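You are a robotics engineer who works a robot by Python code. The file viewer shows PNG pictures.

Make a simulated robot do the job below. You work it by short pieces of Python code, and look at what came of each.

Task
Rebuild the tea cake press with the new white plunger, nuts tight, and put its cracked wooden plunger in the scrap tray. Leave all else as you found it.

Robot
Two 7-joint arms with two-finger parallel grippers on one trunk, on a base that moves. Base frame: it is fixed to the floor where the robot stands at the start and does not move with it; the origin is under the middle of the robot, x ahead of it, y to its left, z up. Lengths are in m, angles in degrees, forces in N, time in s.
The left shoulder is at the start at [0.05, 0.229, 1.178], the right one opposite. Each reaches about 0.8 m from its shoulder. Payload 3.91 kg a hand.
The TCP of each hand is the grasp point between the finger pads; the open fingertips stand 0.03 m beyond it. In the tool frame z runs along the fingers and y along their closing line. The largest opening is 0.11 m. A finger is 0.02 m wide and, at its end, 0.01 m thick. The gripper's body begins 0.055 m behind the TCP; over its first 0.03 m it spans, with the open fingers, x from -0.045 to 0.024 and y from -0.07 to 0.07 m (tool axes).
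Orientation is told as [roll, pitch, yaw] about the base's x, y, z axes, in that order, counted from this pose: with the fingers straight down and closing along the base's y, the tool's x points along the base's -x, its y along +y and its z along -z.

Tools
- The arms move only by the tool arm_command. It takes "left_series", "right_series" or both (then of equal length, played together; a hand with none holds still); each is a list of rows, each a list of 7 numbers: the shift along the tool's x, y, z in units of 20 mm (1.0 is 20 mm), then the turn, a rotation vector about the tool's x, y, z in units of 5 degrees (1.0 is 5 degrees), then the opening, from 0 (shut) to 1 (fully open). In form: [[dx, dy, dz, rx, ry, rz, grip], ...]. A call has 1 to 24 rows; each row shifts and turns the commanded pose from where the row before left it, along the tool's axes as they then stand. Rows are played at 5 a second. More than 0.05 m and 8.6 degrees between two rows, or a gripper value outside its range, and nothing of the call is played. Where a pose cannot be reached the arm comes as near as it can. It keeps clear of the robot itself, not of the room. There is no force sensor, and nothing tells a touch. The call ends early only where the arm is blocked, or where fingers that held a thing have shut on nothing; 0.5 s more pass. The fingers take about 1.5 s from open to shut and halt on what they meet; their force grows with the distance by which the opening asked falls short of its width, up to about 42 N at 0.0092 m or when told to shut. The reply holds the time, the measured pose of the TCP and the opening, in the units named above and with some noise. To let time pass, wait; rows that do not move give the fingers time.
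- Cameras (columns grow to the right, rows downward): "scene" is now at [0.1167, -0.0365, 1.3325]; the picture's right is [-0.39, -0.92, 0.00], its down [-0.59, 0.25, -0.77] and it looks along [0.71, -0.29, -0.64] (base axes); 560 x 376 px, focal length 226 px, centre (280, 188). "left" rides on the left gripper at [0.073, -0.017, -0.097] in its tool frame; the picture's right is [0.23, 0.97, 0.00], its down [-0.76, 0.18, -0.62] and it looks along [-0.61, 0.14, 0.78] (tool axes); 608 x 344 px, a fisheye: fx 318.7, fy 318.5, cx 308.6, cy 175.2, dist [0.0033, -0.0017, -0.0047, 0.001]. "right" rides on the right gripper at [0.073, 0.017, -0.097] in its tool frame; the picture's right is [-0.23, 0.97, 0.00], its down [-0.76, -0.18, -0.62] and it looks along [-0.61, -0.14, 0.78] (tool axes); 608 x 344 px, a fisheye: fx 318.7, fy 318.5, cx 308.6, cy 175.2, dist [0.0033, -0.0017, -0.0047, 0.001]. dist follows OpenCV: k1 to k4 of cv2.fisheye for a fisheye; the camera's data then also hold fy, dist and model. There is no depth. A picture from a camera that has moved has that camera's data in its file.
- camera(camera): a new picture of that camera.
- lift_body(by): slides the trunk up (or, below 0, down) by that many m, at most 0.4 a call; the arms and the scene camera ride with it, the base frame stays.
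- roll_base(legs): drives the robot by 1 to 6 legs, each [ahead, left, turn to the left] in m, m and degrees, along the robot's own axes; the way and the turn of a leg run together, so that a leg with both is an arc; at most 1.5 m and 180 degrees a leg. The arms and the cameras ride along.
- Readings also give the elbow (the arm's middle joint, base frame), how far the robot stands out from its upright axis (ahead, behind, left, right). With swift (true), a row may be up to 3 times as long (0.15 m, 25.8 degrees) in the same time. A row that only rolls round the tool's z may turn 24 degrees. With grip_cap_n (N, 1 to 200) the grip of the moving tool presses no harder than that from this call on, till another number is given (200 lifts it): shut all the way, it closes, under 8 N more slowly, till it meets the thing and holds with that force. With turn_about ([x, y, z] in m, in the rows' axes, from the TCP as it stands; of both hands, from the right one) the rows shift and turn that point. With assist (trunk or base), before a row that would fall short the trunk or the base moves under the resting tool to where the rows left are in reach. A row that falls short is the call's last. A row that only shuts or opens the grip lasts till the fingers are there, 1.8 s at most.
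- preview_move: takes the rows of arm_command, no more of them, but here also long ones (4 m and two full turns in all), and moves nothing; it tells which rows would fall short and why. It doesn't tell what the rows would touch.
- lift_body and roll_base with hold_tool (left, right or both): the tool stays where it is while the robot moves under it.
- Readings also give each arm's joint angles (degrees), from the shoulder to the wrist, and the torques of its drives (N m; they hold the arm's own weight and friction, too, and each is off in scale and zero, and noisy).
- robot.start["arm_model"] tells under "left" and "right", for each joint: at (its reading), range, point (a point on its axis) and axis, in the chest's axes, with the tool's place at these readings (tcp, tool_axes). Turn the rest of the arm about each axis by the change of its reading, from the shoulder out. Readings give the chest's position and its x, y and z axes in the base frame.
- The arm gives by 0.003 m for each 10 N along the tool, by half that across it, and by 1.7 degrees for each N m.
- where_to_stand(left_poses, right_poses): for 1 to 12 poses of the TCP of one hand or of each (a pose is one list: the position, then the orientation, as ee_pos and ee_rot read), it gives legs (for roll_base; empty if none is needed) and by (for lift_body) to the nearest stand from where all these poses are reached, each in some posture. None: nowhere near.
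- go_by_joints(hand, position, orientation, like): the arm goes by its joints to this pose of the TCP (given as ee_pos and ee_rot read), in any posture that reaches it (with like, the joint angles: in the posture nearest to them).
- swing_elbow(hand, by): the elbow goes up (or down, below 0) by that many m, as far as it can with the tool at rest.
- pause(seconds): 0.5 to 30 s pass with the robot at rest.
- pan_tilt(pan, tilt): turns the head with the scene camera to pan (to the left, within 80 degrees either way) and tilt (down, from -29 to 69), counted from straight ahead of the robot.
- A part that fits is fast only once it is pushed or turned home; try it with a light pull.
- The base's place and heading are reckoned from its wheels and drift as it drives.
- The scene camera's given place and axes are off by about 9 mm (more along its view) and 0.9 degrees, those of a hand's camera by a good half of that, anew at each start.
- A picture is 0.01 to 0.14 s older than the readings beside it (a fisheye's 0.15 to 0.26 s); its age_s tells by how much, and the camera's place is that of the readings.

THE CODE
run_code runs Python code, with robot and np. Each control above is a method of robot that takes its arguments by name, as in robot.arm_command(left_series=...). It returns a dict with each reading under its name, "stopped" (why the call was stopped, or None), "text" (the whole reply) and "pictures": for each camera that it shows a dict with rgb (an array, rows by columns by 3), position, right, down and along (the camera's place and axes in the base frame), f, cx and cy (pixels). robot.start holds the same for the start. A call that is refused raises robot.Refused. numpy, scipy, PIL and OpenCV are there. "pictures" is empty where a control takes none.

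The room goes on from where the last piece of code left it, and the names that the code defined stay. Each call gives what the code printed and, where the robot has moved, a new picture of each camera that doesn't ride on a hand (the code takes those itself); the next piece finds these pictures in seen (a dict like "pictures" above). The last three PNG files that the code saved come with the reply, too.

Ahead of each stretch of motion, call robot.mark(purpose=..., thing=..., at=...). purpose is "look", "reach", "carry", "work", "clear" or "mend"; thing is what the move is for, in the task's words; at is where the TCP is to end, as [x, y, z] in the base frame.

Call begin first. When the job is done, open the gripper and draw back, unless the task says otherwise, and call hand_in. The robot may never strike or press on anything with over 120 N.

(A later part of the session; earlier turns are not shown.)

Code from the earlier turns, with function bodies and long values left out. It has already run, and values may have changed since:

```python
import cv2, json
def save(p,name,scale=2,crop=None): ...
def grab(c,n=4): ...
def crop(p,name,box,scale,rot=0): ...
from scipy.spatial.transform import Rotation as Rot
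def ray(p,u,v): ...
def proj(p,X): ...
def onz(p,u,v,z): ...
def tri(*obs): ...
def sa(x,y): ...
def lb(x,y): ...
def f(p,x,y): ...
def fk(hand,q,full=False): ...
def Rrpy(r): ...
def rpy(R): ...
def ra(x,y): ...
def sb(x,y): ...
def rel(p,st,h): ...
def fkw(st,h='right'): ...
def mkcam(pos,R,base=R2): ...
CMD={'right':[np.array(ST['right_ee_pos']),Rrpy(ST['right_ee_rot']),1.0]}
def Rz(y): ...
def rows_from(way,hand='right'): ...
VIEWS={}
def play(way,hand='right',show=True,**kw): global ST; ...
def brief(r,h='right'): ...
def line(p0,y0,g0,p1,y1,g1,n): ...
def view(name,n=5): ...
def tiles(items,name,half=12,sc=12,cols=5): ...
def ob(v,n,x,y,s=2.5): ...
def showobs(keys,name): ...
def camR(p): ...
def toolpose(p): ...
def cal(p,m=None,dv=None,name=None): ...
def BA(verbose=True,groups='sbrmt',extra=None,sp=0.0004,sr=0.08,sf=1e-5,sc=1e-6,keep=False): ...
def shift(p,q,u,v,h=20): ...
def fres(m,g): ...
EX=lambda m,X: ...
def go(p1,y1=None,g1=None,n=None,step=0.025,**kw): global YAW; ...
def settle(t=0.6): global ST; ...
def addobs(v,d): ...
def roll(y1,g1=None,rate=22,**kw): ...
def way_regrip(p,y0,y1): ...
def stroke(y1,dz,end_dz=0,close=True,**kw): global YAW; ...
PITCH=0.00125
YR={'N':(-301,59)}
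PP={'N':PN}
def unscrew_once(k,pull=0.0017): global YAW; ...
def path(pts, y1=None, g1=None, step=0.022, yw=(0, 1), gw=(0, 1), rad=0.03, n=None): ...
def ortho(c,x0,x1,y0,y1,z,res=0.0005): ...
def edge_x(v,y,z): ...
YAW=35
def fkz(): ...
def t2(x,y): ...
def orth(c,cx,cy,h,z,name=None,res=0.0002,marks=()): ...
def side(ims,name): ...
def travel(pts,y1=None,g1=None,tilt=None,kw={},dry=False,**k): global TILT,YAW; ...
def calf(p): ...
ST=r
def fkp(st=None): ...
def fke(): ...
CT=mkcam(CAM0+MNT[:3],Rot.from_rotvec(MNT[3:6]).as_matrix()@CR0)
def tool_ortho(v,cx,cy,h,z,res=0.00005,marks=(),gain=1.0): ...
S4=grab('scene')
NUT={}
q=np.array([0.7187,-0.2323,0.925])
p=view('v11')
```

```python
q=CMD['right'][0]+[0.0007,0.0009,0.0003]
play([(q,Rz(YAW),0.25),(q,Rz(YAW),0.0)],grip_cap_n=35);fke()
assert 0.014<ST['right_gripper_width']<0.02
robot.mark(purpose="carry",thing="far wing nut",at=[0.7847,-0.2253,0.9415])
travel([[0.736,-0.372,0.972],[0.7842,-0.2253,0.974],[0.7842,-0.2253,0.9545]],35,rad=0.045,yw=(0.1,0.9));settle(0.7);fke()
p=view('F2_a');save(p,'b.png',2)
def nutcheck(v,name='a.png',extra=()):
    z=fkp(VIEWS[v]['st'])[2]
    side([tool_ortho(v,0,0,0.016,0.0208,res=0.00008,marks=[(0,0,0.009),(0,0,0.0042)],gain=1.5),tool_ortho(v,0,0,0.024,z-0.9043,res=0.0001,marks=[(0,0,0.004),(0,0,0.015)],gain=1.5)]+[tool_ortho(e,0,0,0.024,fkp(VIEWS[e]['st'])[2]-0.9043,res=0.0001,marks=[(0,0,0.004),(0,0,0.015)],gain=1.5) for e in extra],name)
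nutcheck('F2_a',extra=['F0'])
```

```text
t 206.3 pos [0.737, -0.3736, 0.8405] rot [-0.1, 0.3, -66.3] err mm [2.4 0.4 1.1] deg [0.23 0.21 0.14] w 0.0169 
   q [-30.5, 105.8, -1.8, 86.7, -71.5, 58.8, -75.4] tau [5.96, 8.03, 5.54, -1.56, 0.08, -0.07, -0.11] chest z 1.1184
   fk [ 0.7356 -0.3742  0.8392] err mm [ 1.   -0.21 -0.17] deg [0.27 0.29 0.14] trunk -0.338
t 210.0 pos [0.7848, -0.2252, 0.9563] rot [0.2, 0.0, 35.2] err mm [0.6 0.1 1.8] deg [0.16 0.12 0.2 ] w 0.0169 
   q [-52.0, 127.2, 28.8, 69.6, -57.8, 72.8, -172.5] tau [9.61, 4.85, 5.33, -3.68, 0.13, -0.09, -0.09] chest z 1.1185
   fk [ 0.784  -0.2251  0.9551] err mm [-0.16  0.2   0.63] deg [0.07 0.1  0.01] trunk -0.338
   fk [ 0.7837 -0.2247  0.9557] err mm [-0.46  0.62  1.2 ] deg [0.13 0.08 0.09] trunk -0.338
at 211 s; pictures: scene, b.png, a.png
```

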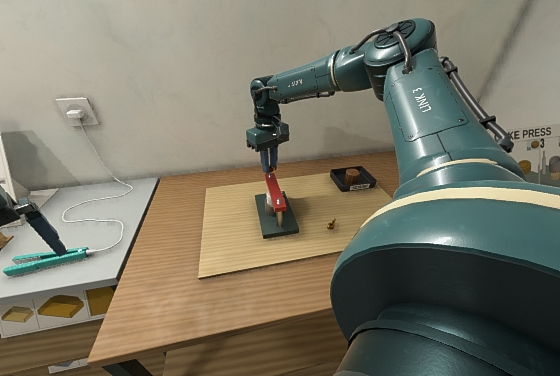

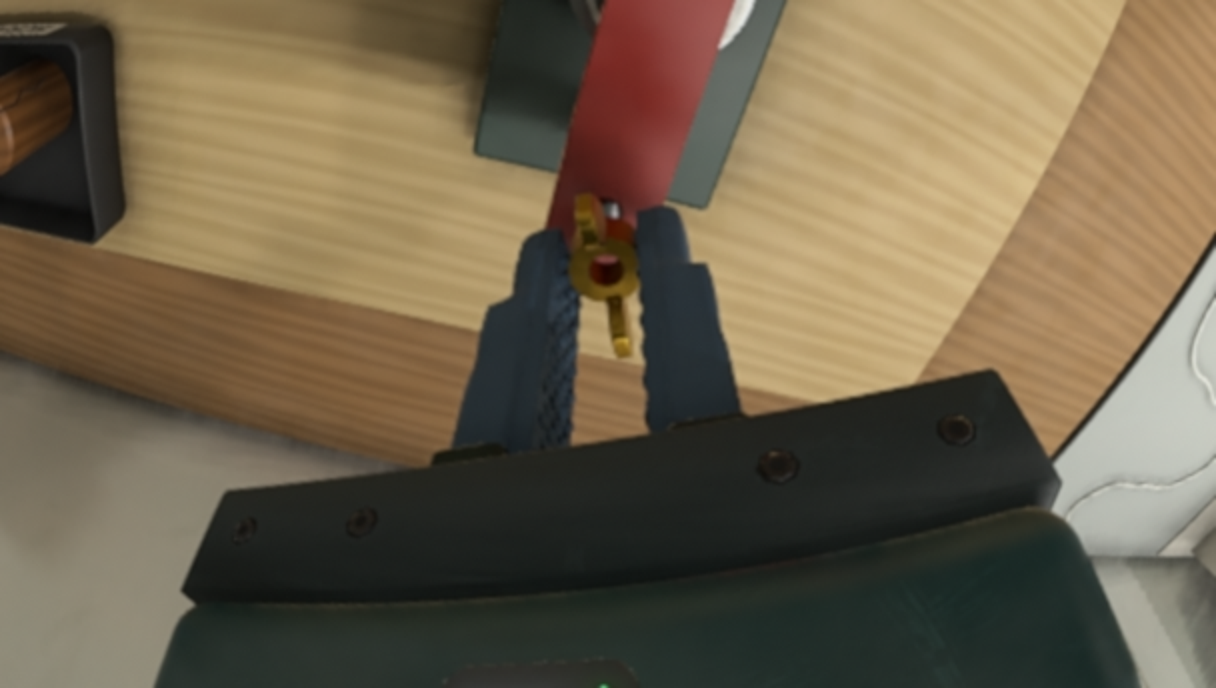

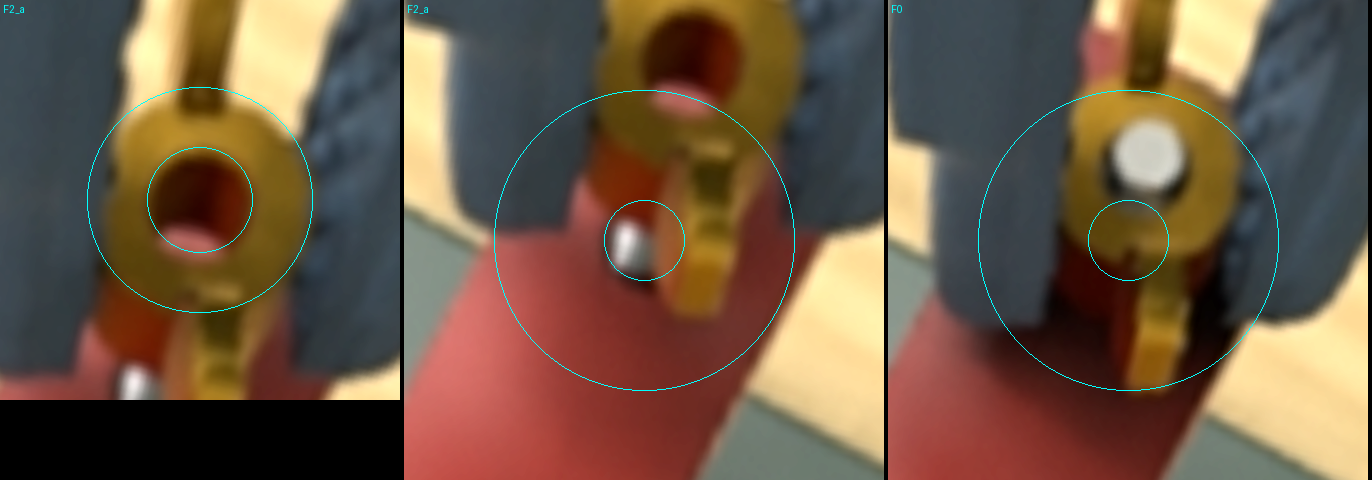

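```python
PF=np.array([0.7848,-0.2254,0.937])
travel([[*PF[:2],0.952],[*PF[:2],0.9475]],30,n=4,rad=0.0005);view('F2_b',3)
if fkz()<0.002:
    travel([[*PF[:2],0.9405]],22,n=3)
settle(0.5);fke();view('F2_c')
tiles([(n,VIEWS[n],303,135) for n in ['F3.56','F2_b','F2_c']],'c.png',half=30,sc=8,cols=3)
```

```text
t 211.7 pos [0.7859, -0.2251, 0.9481] rot [0.1, -0.1, 30.1] err mm [1.1 0.3 0.6] deg [ 0.14 -0.04  0.1 ] w 0.0169 
   q [-52.7, 127.4, 28.1, 69.5, -57.3, 71.5, -168.0] tau [9.26, 4.73, 4.91, -3.3, 0.05, -0.05, -0.09] chest z 1.1184
   fk [ 0.7851 -0.2256  0.9475] err mm [ 0.32 -0.23  0.03] deg [0.13 0.02 0.17] trunk -0.338
t 212.7 pos [0.785, -0.2245, 0.9417] rot [0.1, 0.0, 22.1] err mm [0.2 0.9 1.2] deg [0.09 0.04 0.1 ] w 0.0169 
   q [-53.2, 127.9, 27.0, 69.5, -56.4, 70.3, -160.2] tau [8.91, 4.49, 4.79, -3.79, 0.28, -0.05, -0.08] chest z 1.1185
   fk [ 0.7849 -0.2256  0.9406] err mm [ 0.1  -0.19  0.11] deg [0.02 0.12 0.07] trunk -0.338
   fk [ 0.7849 -0.2256  0.9406] err mm [ 0.1  -0.19  0.06] deg [0.02 0.12 0.07] trunk -0.338
at 213 s; pictures: scene, c.png
```

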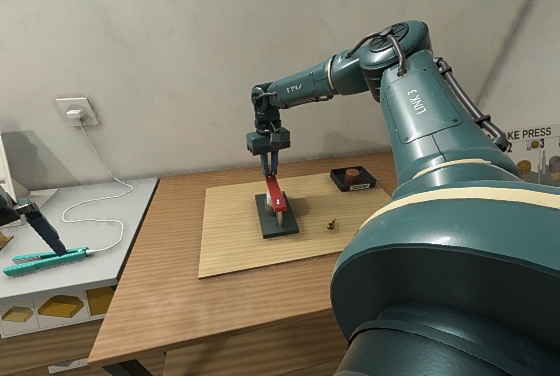

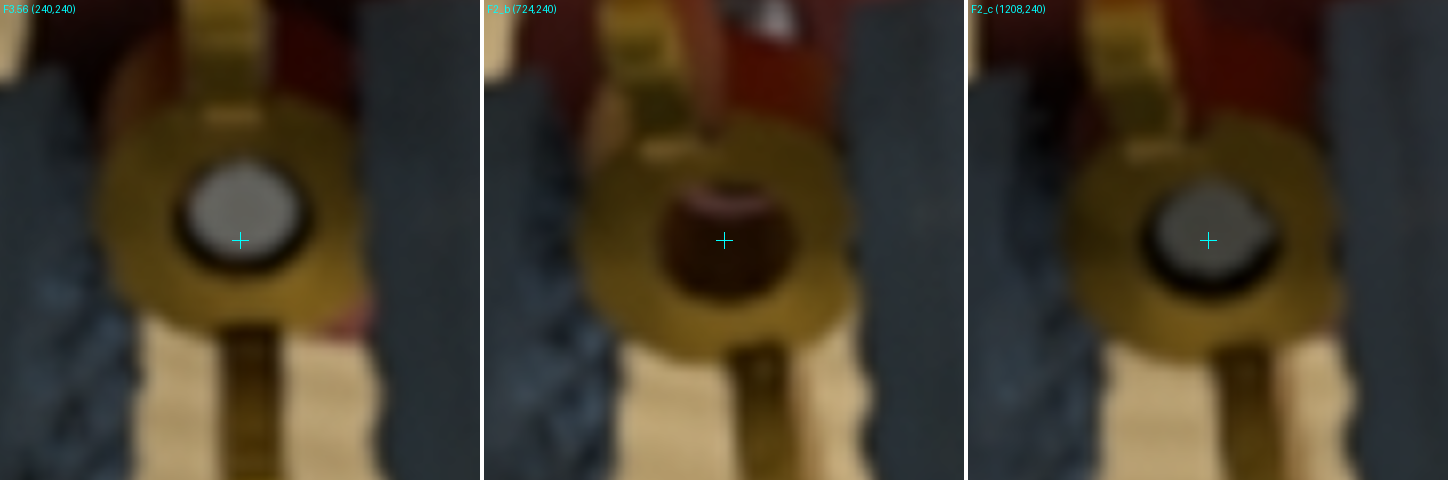

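```python
robot.mark(purpose="work",thing="far wing nut",at=[0.7848,-0.2254,0.9366])
p0=CMD['right'][0].copy();p1=np.r_[PF[:2],0.9392];p2=np.r_[PF[:2],0.9382]
w=line(p0,22,0,p1,14,0,1)+line(p1,14,0,p2,-324,0,17)
t=robot.preview_move(right_series=rows_from(w))['text'];print(t);assert 'every row' in t
play(w);YAW=-324;settle(0.5);fke();view('F2_d')
tiles([(n,VIEWS[n],303,135) for n in ['F0','F1.58','F2.57','F3.56','F2_c','F2_d']],'c.png',half=24,sc=10,cols=3)
save(VIEWS['F2_d'],'a.png',2)
```

```text
every row is in reach
t 217.3 pos [0.7857, -0.2263, 0.9402] rot [0.1, -0.2, 36.0] err mm [ 0.9 -0.9  2. ] deg [ 0.2 -0.1  0. ] w 0.0169 
   q [-48.1, 142.7, 0.6, 69.7, -28.6, 59.2, 173.2] tau [8.15, 4.09, 1.46, -4.54, 0.15, -0.05, -0.06] chest z 1.1185
   fk [ 0.785  -0.2254  0.9392] err mm [ 0.18 -0.01  0.95] deg [ 0.04 -0.07 -0.01] trunk -0.338
at 218 s; pictures: scene, c.png, a.png
```

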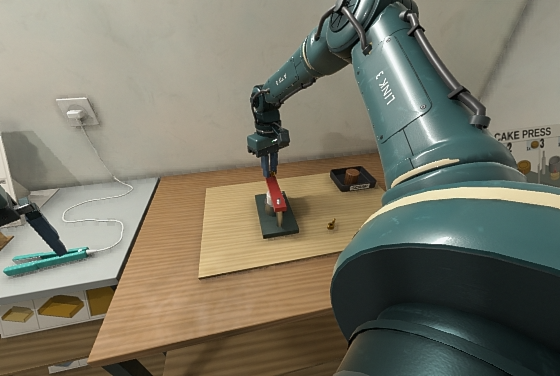

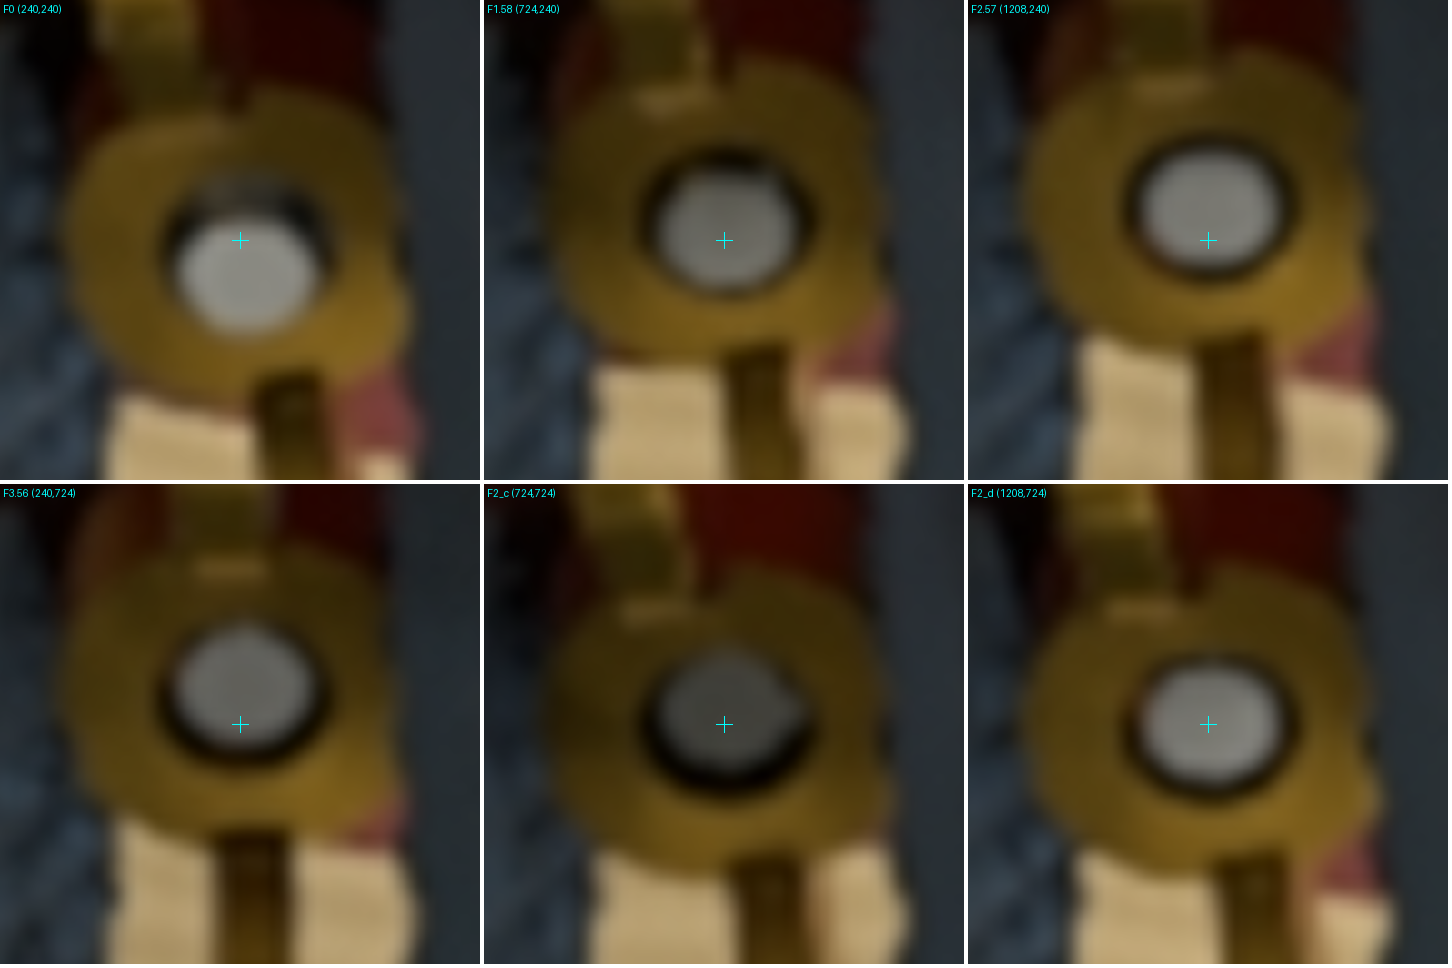

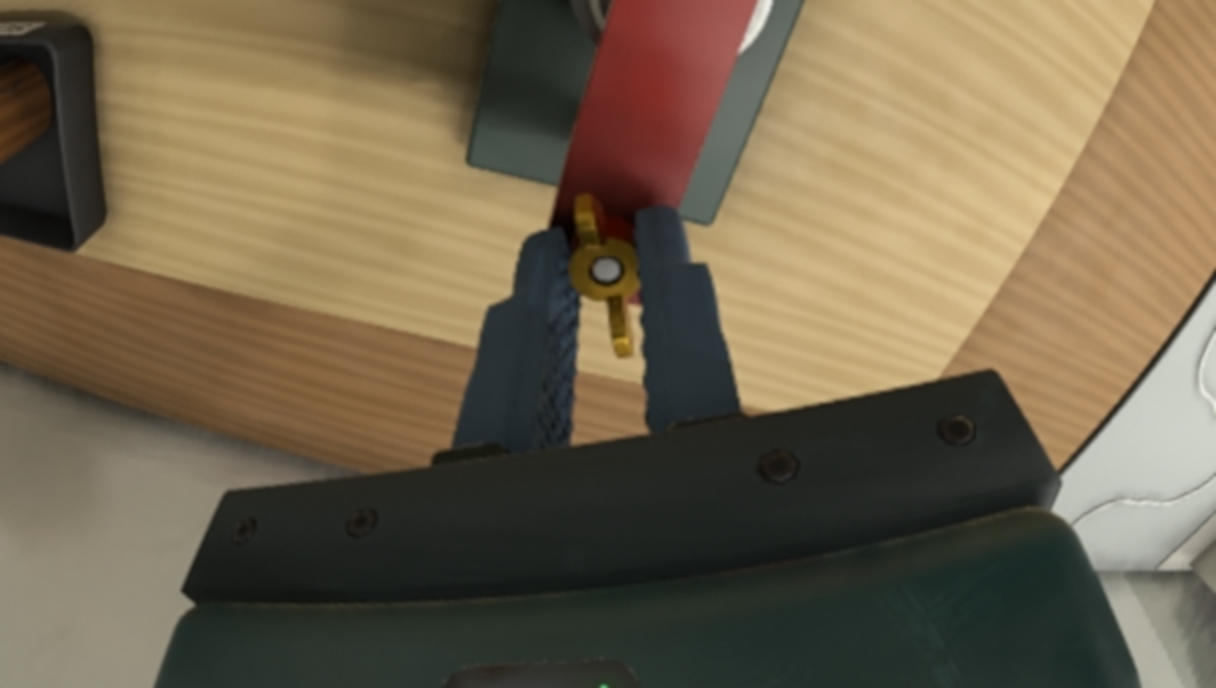

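```python
ZN={'F':0.9392};YR['F']=(-323.5,34.5)
def screw_once(k):
    global YAW
    lo,hi=YR[k];p=np.r_[PP[k][:2],ZN[k]]
    w=way_regrip(p,YAW,hi);t=robot.preview_move(right_series=rows_from(w))['text'];assert 'every row' in t,t
    play(w,show=False);YAW=hi;fke()
    stroke(lo,-PITCH);ZN[k]-=PITCH;fke()
PP['F']=PF
screw_once('F');view('F2_e',3)
if abs(ST['right_joint torques'][6]+0.15)<0.2:
    screw_once('F');settle(0.5);view('F2_f',3)
tiles([(n,VIEWS[n],303,135) for n in ['g0','F0','F1.58','F2_d','F2_e','F2_f']],'c.png',half=24,sc=10,cols=3)
save(VIEWS['F2_f'],'a.png',2)
```

```text
fk [ 0.7845 -0.2253  0.9389] err mm [-0.29  0.05 -0.26] deg [ 0.22 -0.06  0.28] trunk -0.338
t 227.7 pos [0.7848, -0.2256, 0.9373] rot [0.1, 0.2, 36.6] err mm [ 0.  -0.2 -0.7] deg [-0.04  0.22  0.1 ] w 0.0167 
   q [-48.7, 142.5, 1.1, 69.4, -28.9, 59.5, 172.7] tau [10.47, 4.49, 1.53, -6.23, -0.1, -0.41, -0.07] chest z 1.1185
   fk [ 0.7847 -0.2252  0.9368] err mm [-0.11  0.21 -1.12] deg [-0.08  0.25  0.14] trunk -0.338
   fk [ 0.7853 -0.2253  0.937 ] err mm [ 0.51  0.15 -0.92] deg [ 0.12 -0.15  0.36] trunk -0.338
t 237.5 pos [0.7861, -0.2244, 0.9356] rot [0.1, -0.2, 36.6] err mm [ 1.3  1.  -1.1] deg [ 0.2 -0.1  0.1] w 0.0167 
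   q [-48.6, 142.5, 0.9, 69.8, -28.9, 58.7, 172.8] tau [10.33, 4.69, 2.28, -5.0, 0.2, -0.18, -0.11] chest z 1.1181
   fk [ 0.785  -0.225   0.9353] err mm [ 0.17  0.42 -1.45] deg [ 0.11 -0.14  0.1 ] trunk -0.338
at 238 s; pictures: scene, c.png, a.png
```

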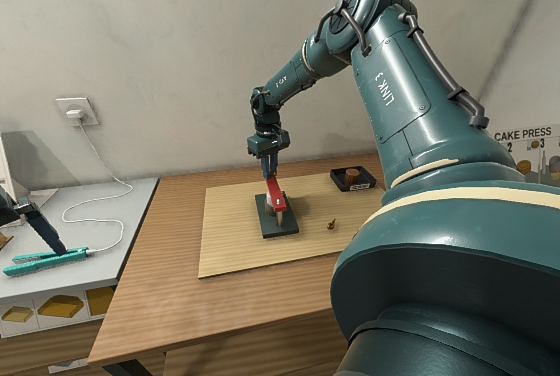

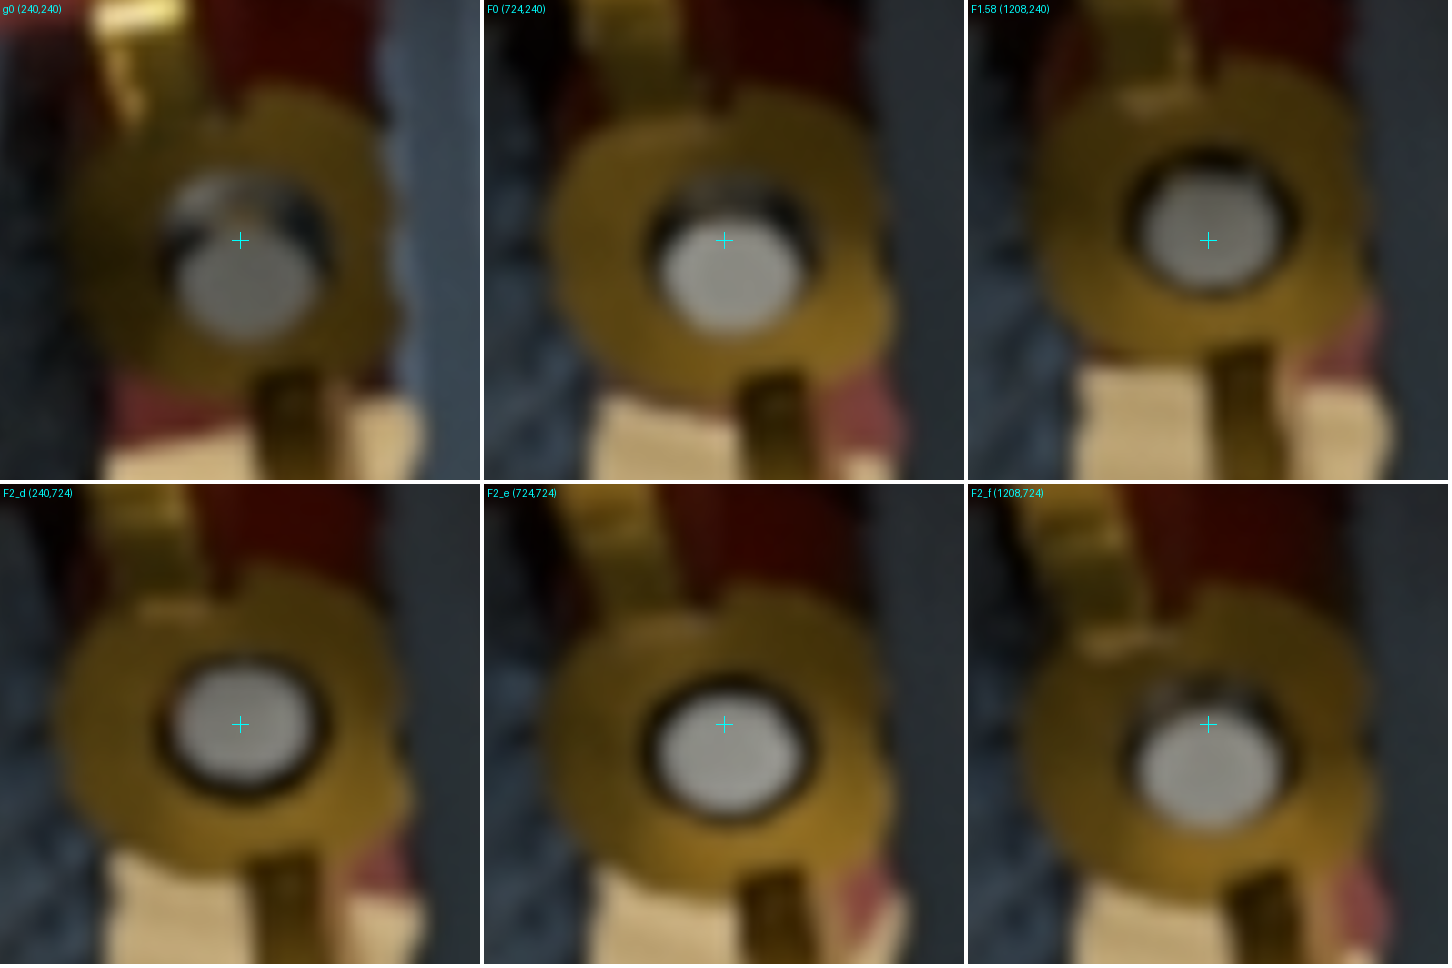

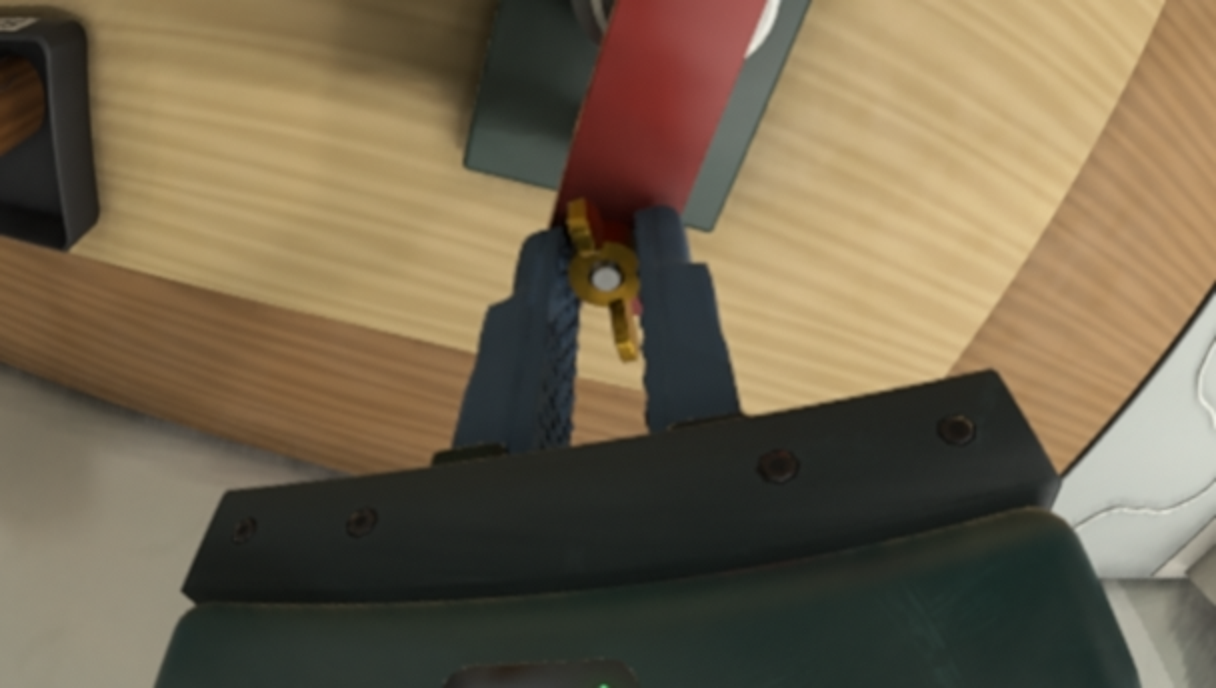

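```python
CMD['right'][0]=CMD['right'][0]+[0,0,-0.0011]
p=np.r_[PF[:2],0.938]
play(way_regrip(p,YAW,34.5),show=False);YAW=34.5;fke()
stroke(-185,-0.0008);fke();settle(0.5);brief(ST);view('F2_g',3)
def wingang(v):
    # direction of the wings against the tool, from the brass colour round the hub
    z=0.0115;best=[]
    im=VIEWS[v]['rgb'].astype(np.float32)
    for a in np.radians(np.arange(-45,45.1,0.5)):
        r=np.linspace(0.012,0.017,8);P=np.c_[-r*np.cos(a),r*np.sin(a),np.full(8,z)]
        uv=proj(CT,P).astype(np.float32)-0.5;s=cv2.remap(im,uv[:,0][None],uv[:,1][None],cv2.INTER_LINEAR)[0]
        best.append(np.mean((s[:,1]-s[:,2])/(s[:,1]+s[:,2]+10)))
    from scipy.ndimage import gaussian_filter1d
    return -45+0.5*np.argmax(gaussian_filter1d(best,8))
print([(v,wingang(v)) for v in ['g0','F4.56','F2_d','F2_f','F2_g']])
tiles([(n,VIEWS[n],303,135) for n in ['g0','v6','F2_g']],'c.png',half=24,sc=10,cols=3)
save(VIEWS['F2_g'],'a.png',2)
```

```text
fk [ 0.7849 -0.2254  0.9371] err mm [ 0.09  0.01 -0.88] deg [ 0.21 -0.16  0.45] trunk -0.338
t 246.4 pos [0.7847, -0.2253, 0.9366] rot [-0.2, 0.0, 174.9] err mm [-0.1  0.1 -0.6] deg [ 0.2  -0.02 -0.1 ] w 0.0163 
   q [-48.9, 137.2, 8.9, 69.9, -39.1, 62.0, 39.7] tau [9.06, 4.66, 2.96, -6.05, -0.07, -0.63, -0.06] chest z 1.1164
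   fk [ 0.7846 -0.2257  0.937 ] err mm [-0.25 -0.33 -0.19] deg [ 0.08 -0.05 -0.16] trunk -0.338
t 246.9 pos [0.7847, -0.2253, 0.9366] rot [-0.2, 0.0, 174.9] err mm [-0.1  0.1 -0.6] deg [ 0.2  -0.02 -0.1 ] w 0.0163 
   q [-48.9, 137.2, 8.9, 69.9, -39.0, 62.0, 39.8] tau [9.59, 4.2, 3.34, -5.76, -0.14, -0.64, -0.13] chest z 1.1165
[('g0', np.float64(1.5)), ('F4.56', np.float64(-23.0)), ('F2_d', np.float64(1.0)), ('F2_f', np.float64(3.5)), ('F2_g', np.float64(8.0))]
at 247 s; pictures: scene, c.png, a.png
```

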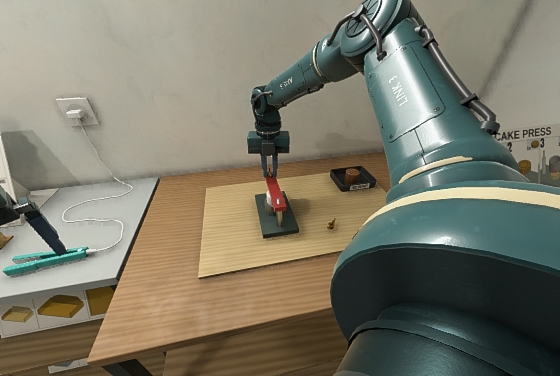

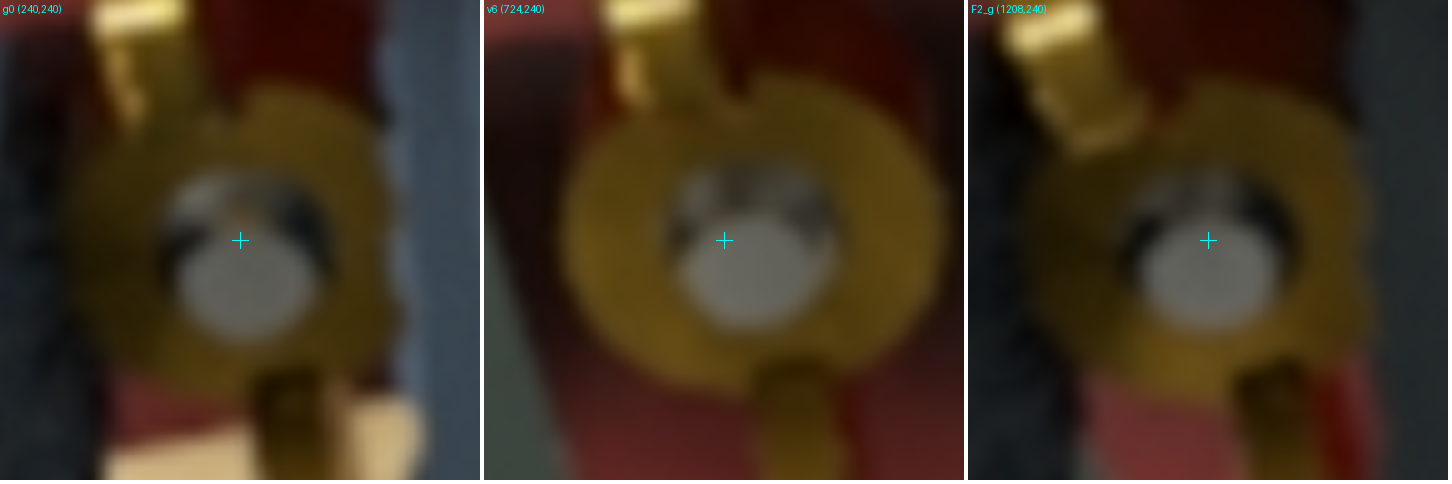

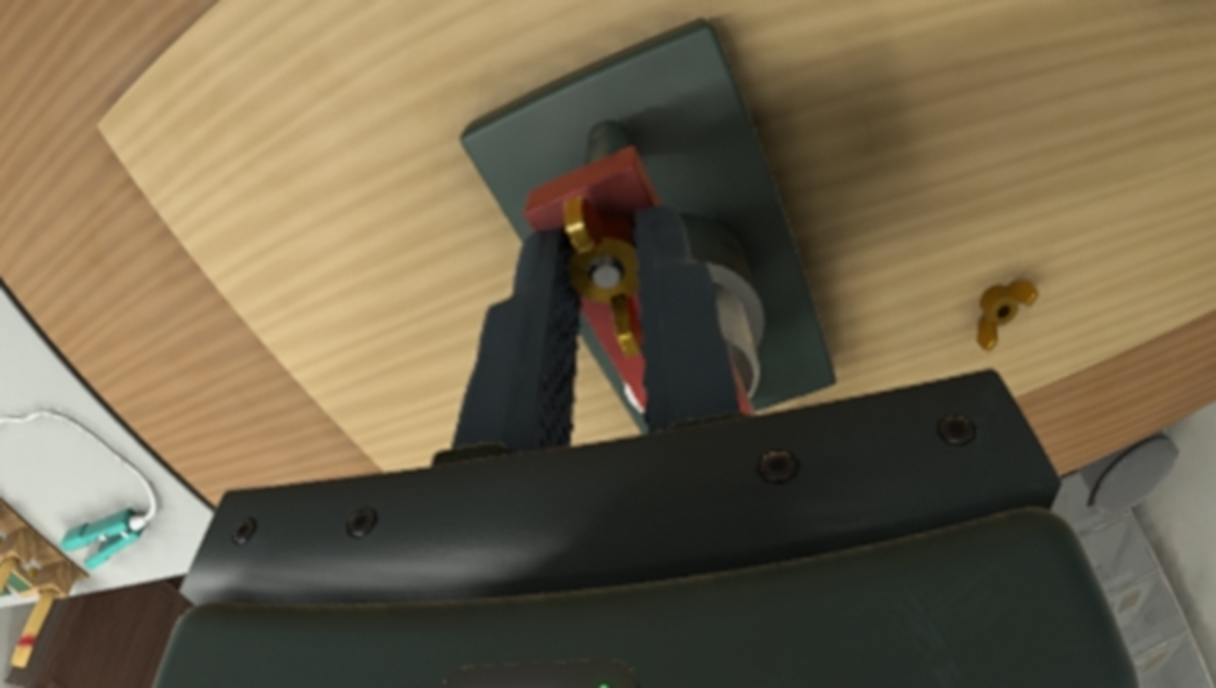

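```python
p=np.r_[PF[:2],0.9378]
play(way_regrip(p,YAW,4),show=False);YAW=4;fke()
stroke(-96,-0.0004);fke()
def tighten(k,ymin,step=15,thr=0.1):
    global YAW
    view('tmp',1);a0=wingang('tmp')
    while YAW-step>=ymin:
        q=CMD['right'][0]-[0,0,PITCH*step/360]
        play(line(CMD['right'][0],YAW,0,q,YAW-step,0,1),show=False);YAW-=step
        view('tmp',1);a=wingang('tmp');tau=ST['right_joint torques'][6]
        print(YAW,'tau7',tau,'lag',round(np.degrees(Rot.from_matrix(fkw(ST)[1]@CMD['right'][1].T).as_rotvec())[2],2),'wing',a,'w',ST['right_gripper_width'],'z',round(fkp()[2],4))
        if tau>thr or a-a0>6: break
tighten('F',-250)
settle(0.5);brief(ST);view('F2_h');print(wingang('F2_h'))
tiles([(n,VIEWS[n],303,135) for n in ['g0','v6','F2_h']],'c.png',half=24,sc=10,cols=3)
save(VIEWS['F2_h'],'a.png',2)
```

```text
fk [ 0.785  -0.2258  0.9363] err mm [ 0.17 -0.41 -1.54] deg [ 0.1  -0.19  0.29] trunk -0.338
t 252.6 pos [0.785, -0.224, 0.9359] rot [0.1, 0.0, -95.8] err mm [ 0.2  1.4 -1.5] deg [-0.01 -0.1   0.2 ] w 0.017 
   q [-52.1, 129.7, 22.8, 69.9, -53.2, 67.7, -43.3] tau [10.03, 4.9, 4.75, -3.84, 0.07, -0.17, -0.07] chest z 1.1177
   fk [ 0.7847 -0.2249  0.9365] err mm [-0.08  0.49 -0.87] deg [ 0.1  -0.17  0.16] trunk -0.338
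-111 tau7 -0.05 lag 0.33 wing -3.0 w 0.017 z 0.9355
-126 tau7 -0.06 lag 0.21 wing -3.0 w 0.017 z 0.9363
-141 tau7 -0.09 lag 0.04 wing -2.5 w 0.017 z 0.9363
-156 tau7 0.01 lag -0.01 wing -2.5 w 0.017 z 0.9363
-171 tau7 0.11 lag 0.18 wing -2.5 w 0.017 z 0.9366
t 256.3 pos [0.7848, -0.2249, 0.9359] rot [0.0, -0.1, -170.8] err mm [ 0.   0.5 -1.2] deg [-0.02  0.1   0.2 ] w 0.017 
   q [-49.5, 135.5, 12.0, 69.8, -42.4, 63.3, 27.0] tau [9.71, 4.43, 3.66, -4.57, 0.08, -0.08, -0.06] chest z 1.1172
1.0
at 256 s; pictures: scene, c.png, a.png
```

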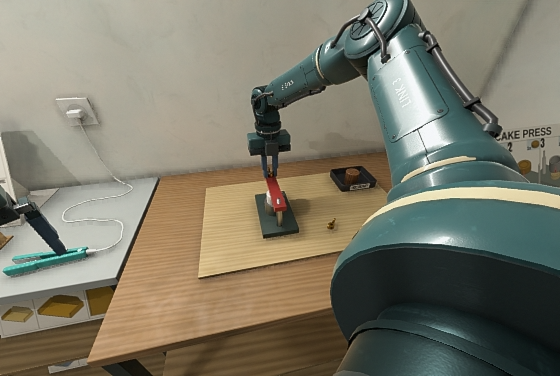

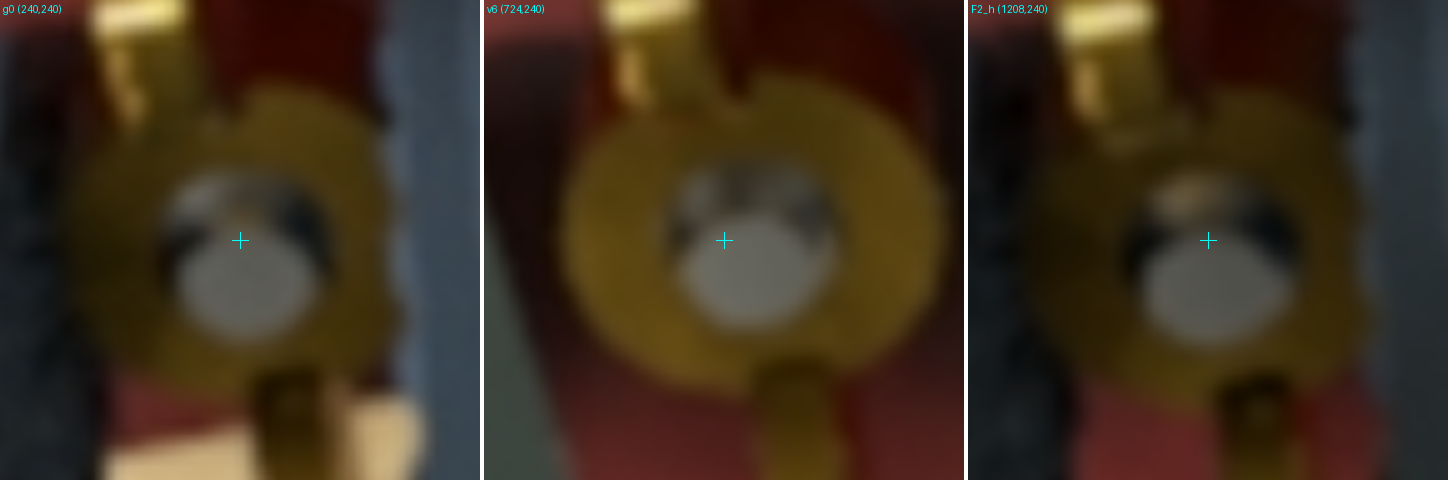

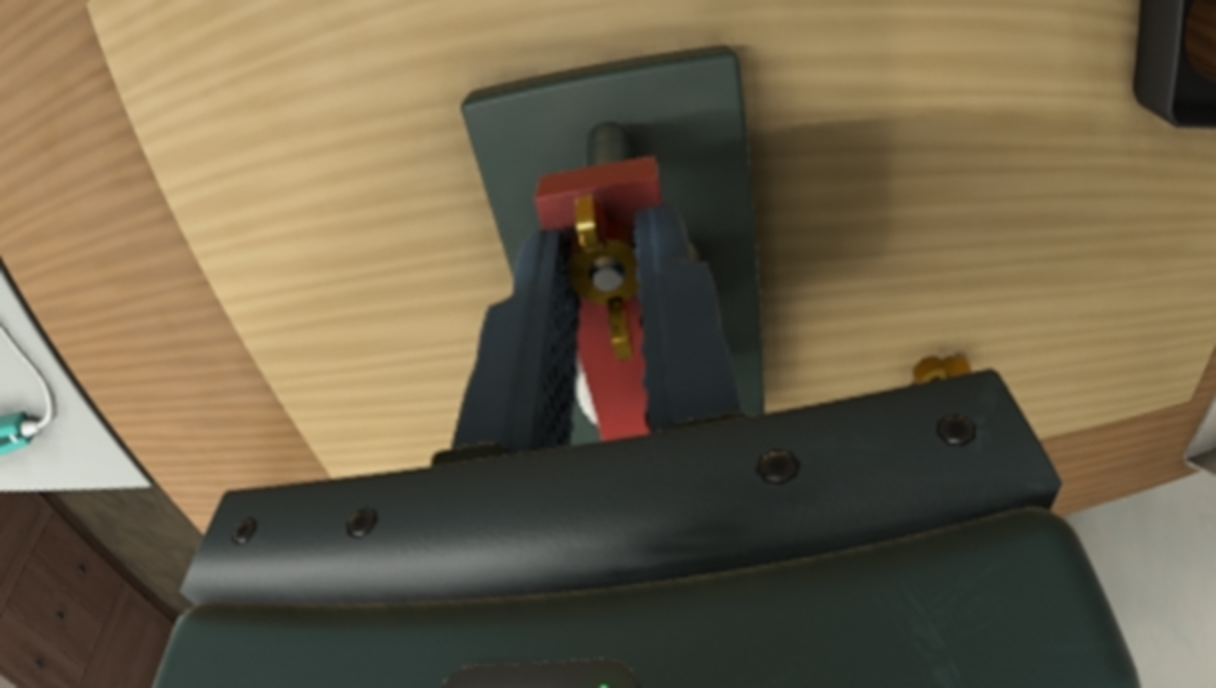

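```python
go(CMD['right'][0],YAW-11,n=1);settle(0.5);brief(ST);view('F2_i');print(wingang('F2_i'))
side([orth(calf(VIEWS[v]),0.7848,-0.2254,0.035,0.9265,res=0.00015) for v in ['v6','F2_h','F2_i']],'c.png')
side([orth(calf(VIEWS[v]),0.77,-0.227,0.07,0.827,res=0.0003) for v in ['v6','F2_h','F2_i']],'b.png')
```

```text
t 256.8 pos [0.785, -0.2249, 0.9359] rot [-0.1, -0.2, 178.4] err mm [ 0.2  0.5 -1.2] deg [0.11 0.2  0.4 ] w 0.0169 
   q [-49.4, 136.6, 10.1, 69.5, -40.1, 62.7, 36.7] tau [9.86, 4.75, 3.17, -6.11, -0.08, -0.35, -0.09] chest z 1.1172
t 257.3 pos [0.785, -0.2249, 0.9359] rot [-0.1, -0.2, 178.4] err mm [ 0.2  0.5 -1.2] deg [0.11 0.2  0.4 ] w 0.0169 
   q [-49.4, 136.6, 10.1, 69.5, -40.1, 62.7, 36.7] tau [10.24, 4.27, 3.48, -6.1, -0.23, -0.51, -0.16] chest z 1.1172
10.5
at 257 s; pictures: scene, c.png, b.png
```

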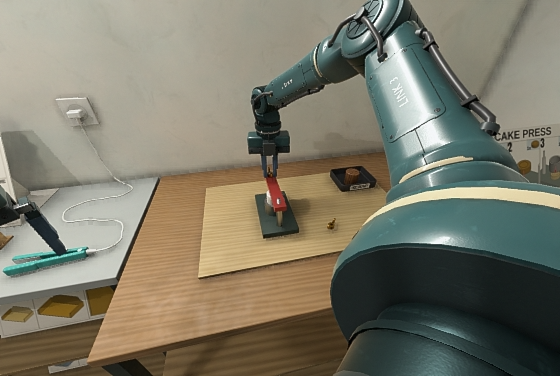

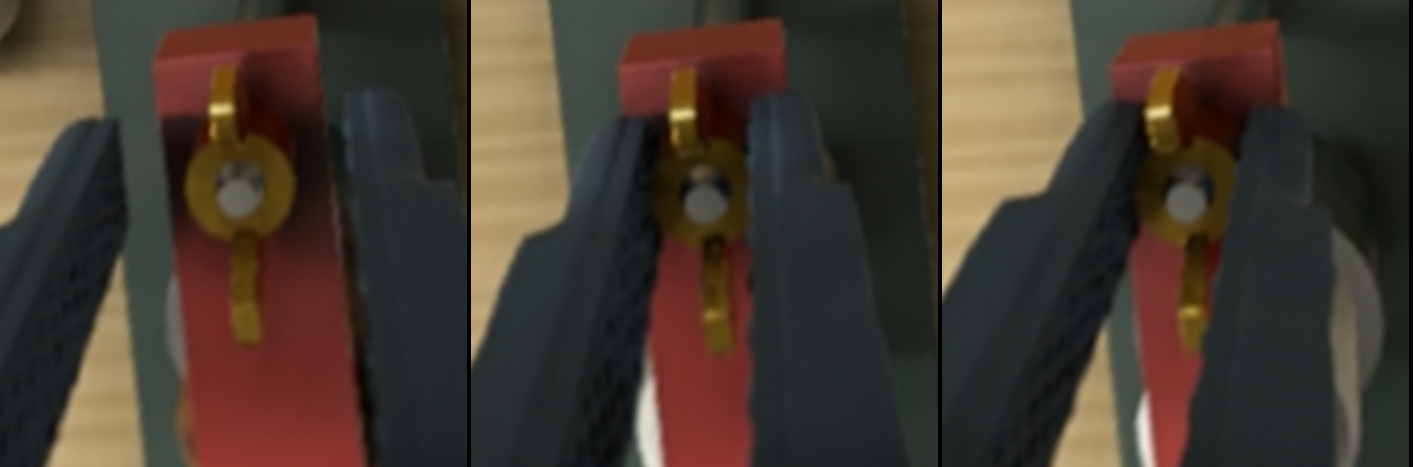

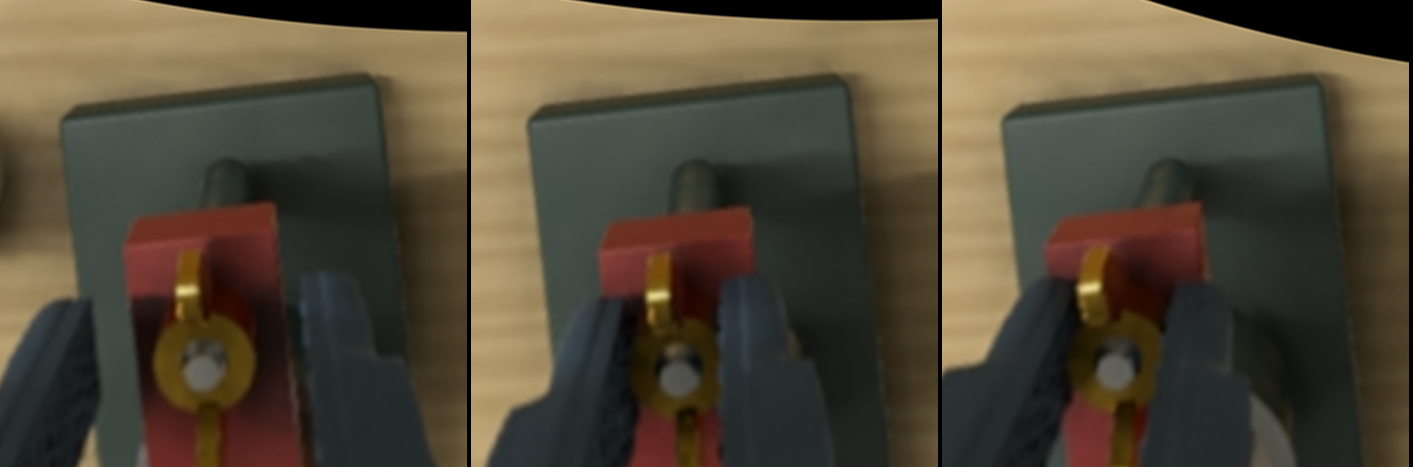

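```python
def firm(tag,steps,thr=0.3):
    out=[]
    for i,s in enumerate(steps):
        go(CMD['right'][0],YAW-s,n=1,show=False);t1=ST['right_joint torques'][6];settle(0.5);t2=ST['right_joint torques'][6]
        v='%s%d'%(tag,i);view(v,3);out.append(v);a=wingang(v)
        print(YAW,'tau7',t1,t2,'lag',round(np.degrees(Rot.from_matrix(fkw(ST)[1]@CMD['right'][1].T).as_rotvec())[2],2),'wing',a,'world',YAW+a,'w',ST['right_gripper_width'])
        if max(t1,t2)>thr: break
    return out
vs=firm('F2_j',[12,6,5])
side([orth(calf(VIEWS[v]),0.7848,-0.2254,0.027,0.9265,res=0.00015) for v in ['v6']+vs],'c.png')
side([orth(calf(VIEWS[v]),0.77,-0.227,0.07,0.827,res=0.0003) for v in ['v6',vs[-1]]],'b.png')
```

```text
-194 tau7 -0.08 -0.21 lag 0.33 wing 16.5 world -177.5 w 0.0158
-200 tau7 0.29 0.16 lag 0.45 wing -26.0 world -226.0 w 0.0158
-205 tau7 0.39 0.2 lag 0.83 wing -25.0 world -230.0 w 0.0157
at 261 s; pictures: scene, c.png, b.png
```

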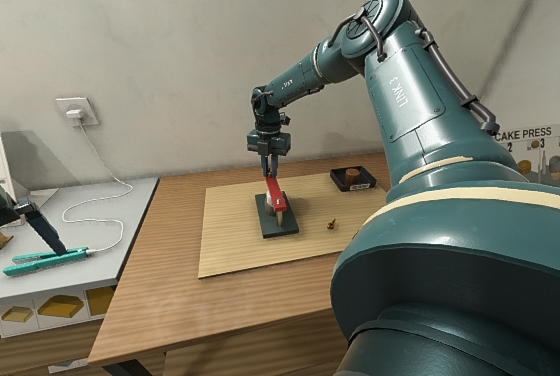

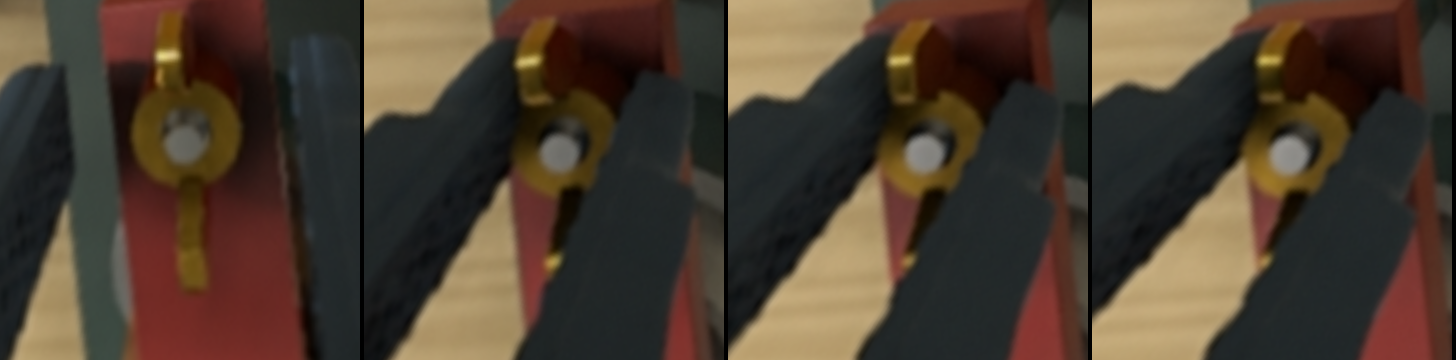

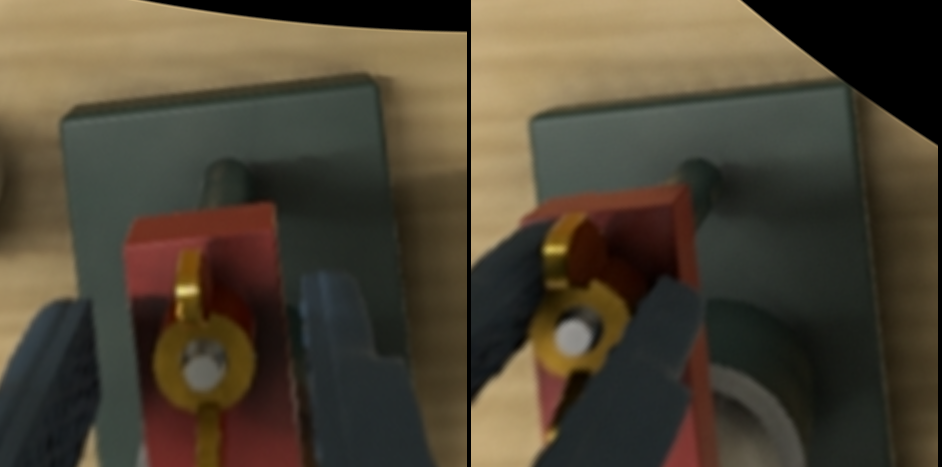

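```python
robot.mark(purpose="clear",thing="far wing nut",at=[0.7848,-0.2254,0.985])
go(CMD['right'][0],g1=0.4);fke();view('F2_rel',3)
robot.mark(purpose="reach",thing="near wing nut",at=[0.650,-0.384,0.839])
travel([[0.783,-0.227,0.99],[0.650,-0.3842,0.975],[0.650,-0.3842,0.875]],NUT['N'][1],0.34,rad=0.04,yw=(0.14,0.97));settle(0.6);fke()
p=view('v12');save(p,'a.png',2)
side([orth(calf(p),*NUT['N'][0][:2],0.03,0.8185,res=0.0001,marks=[(*NUT['N'][0][:2],0.009)]),orth(calf(VIEWS['F2_rel']),0.7848,-0.2254,0.03,0.9265,res=0.0001)],'b.png')
```

```text
t 262.5 pos [0.7839, -0.2243, 0.9364] rot [0.1, -0.4, 155.3] err mm [-0.9  1.1 -0.7] deg [0.08 0.4  0.3 ] w 0.0437 
   q [-49.3, 136.7, 9.8, 69.7, -39.7, 62.5, 59.5] tau [10.24, 4.04, 3.26, -4.71, 0.01, -0.16, -0.09] chest z 1.1184
   fk [ 0.7839 -0.2255  0.9354] err mm [-0.9  -0.13 -1.72] deg [0.15 0.33 0.26] trunk -0.338
t 267.5 pos [0.6506, -0.3842, 0.8734] rot [-0.1, 0.3, -44.4] err mm [ 0.6  0.  -1.6] deg [0.14 0.28 0.27] w 0.0379 
   q [20.6, 109.1, -46.5, 110.2, -79.9, 61.4, -86.0] tau [2.95, 8.02, 5.86, -1.19, 0.17, -0.1, -0.12] chest z 1.1184
   fk [ 0.6497 -0.3852  0.8733] err mm [-0.3  -1.   -1.68] deg [0.07 0.28 0.15] trunk -0.338
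   fk [ 0.6499 -0.3849  0.8733] err mm [-0.08 -0.74 -1.68] deg [0.15 0.21 0.05] trunk -0.338
at 268 s; pictures: scene, a.png, b.png
```

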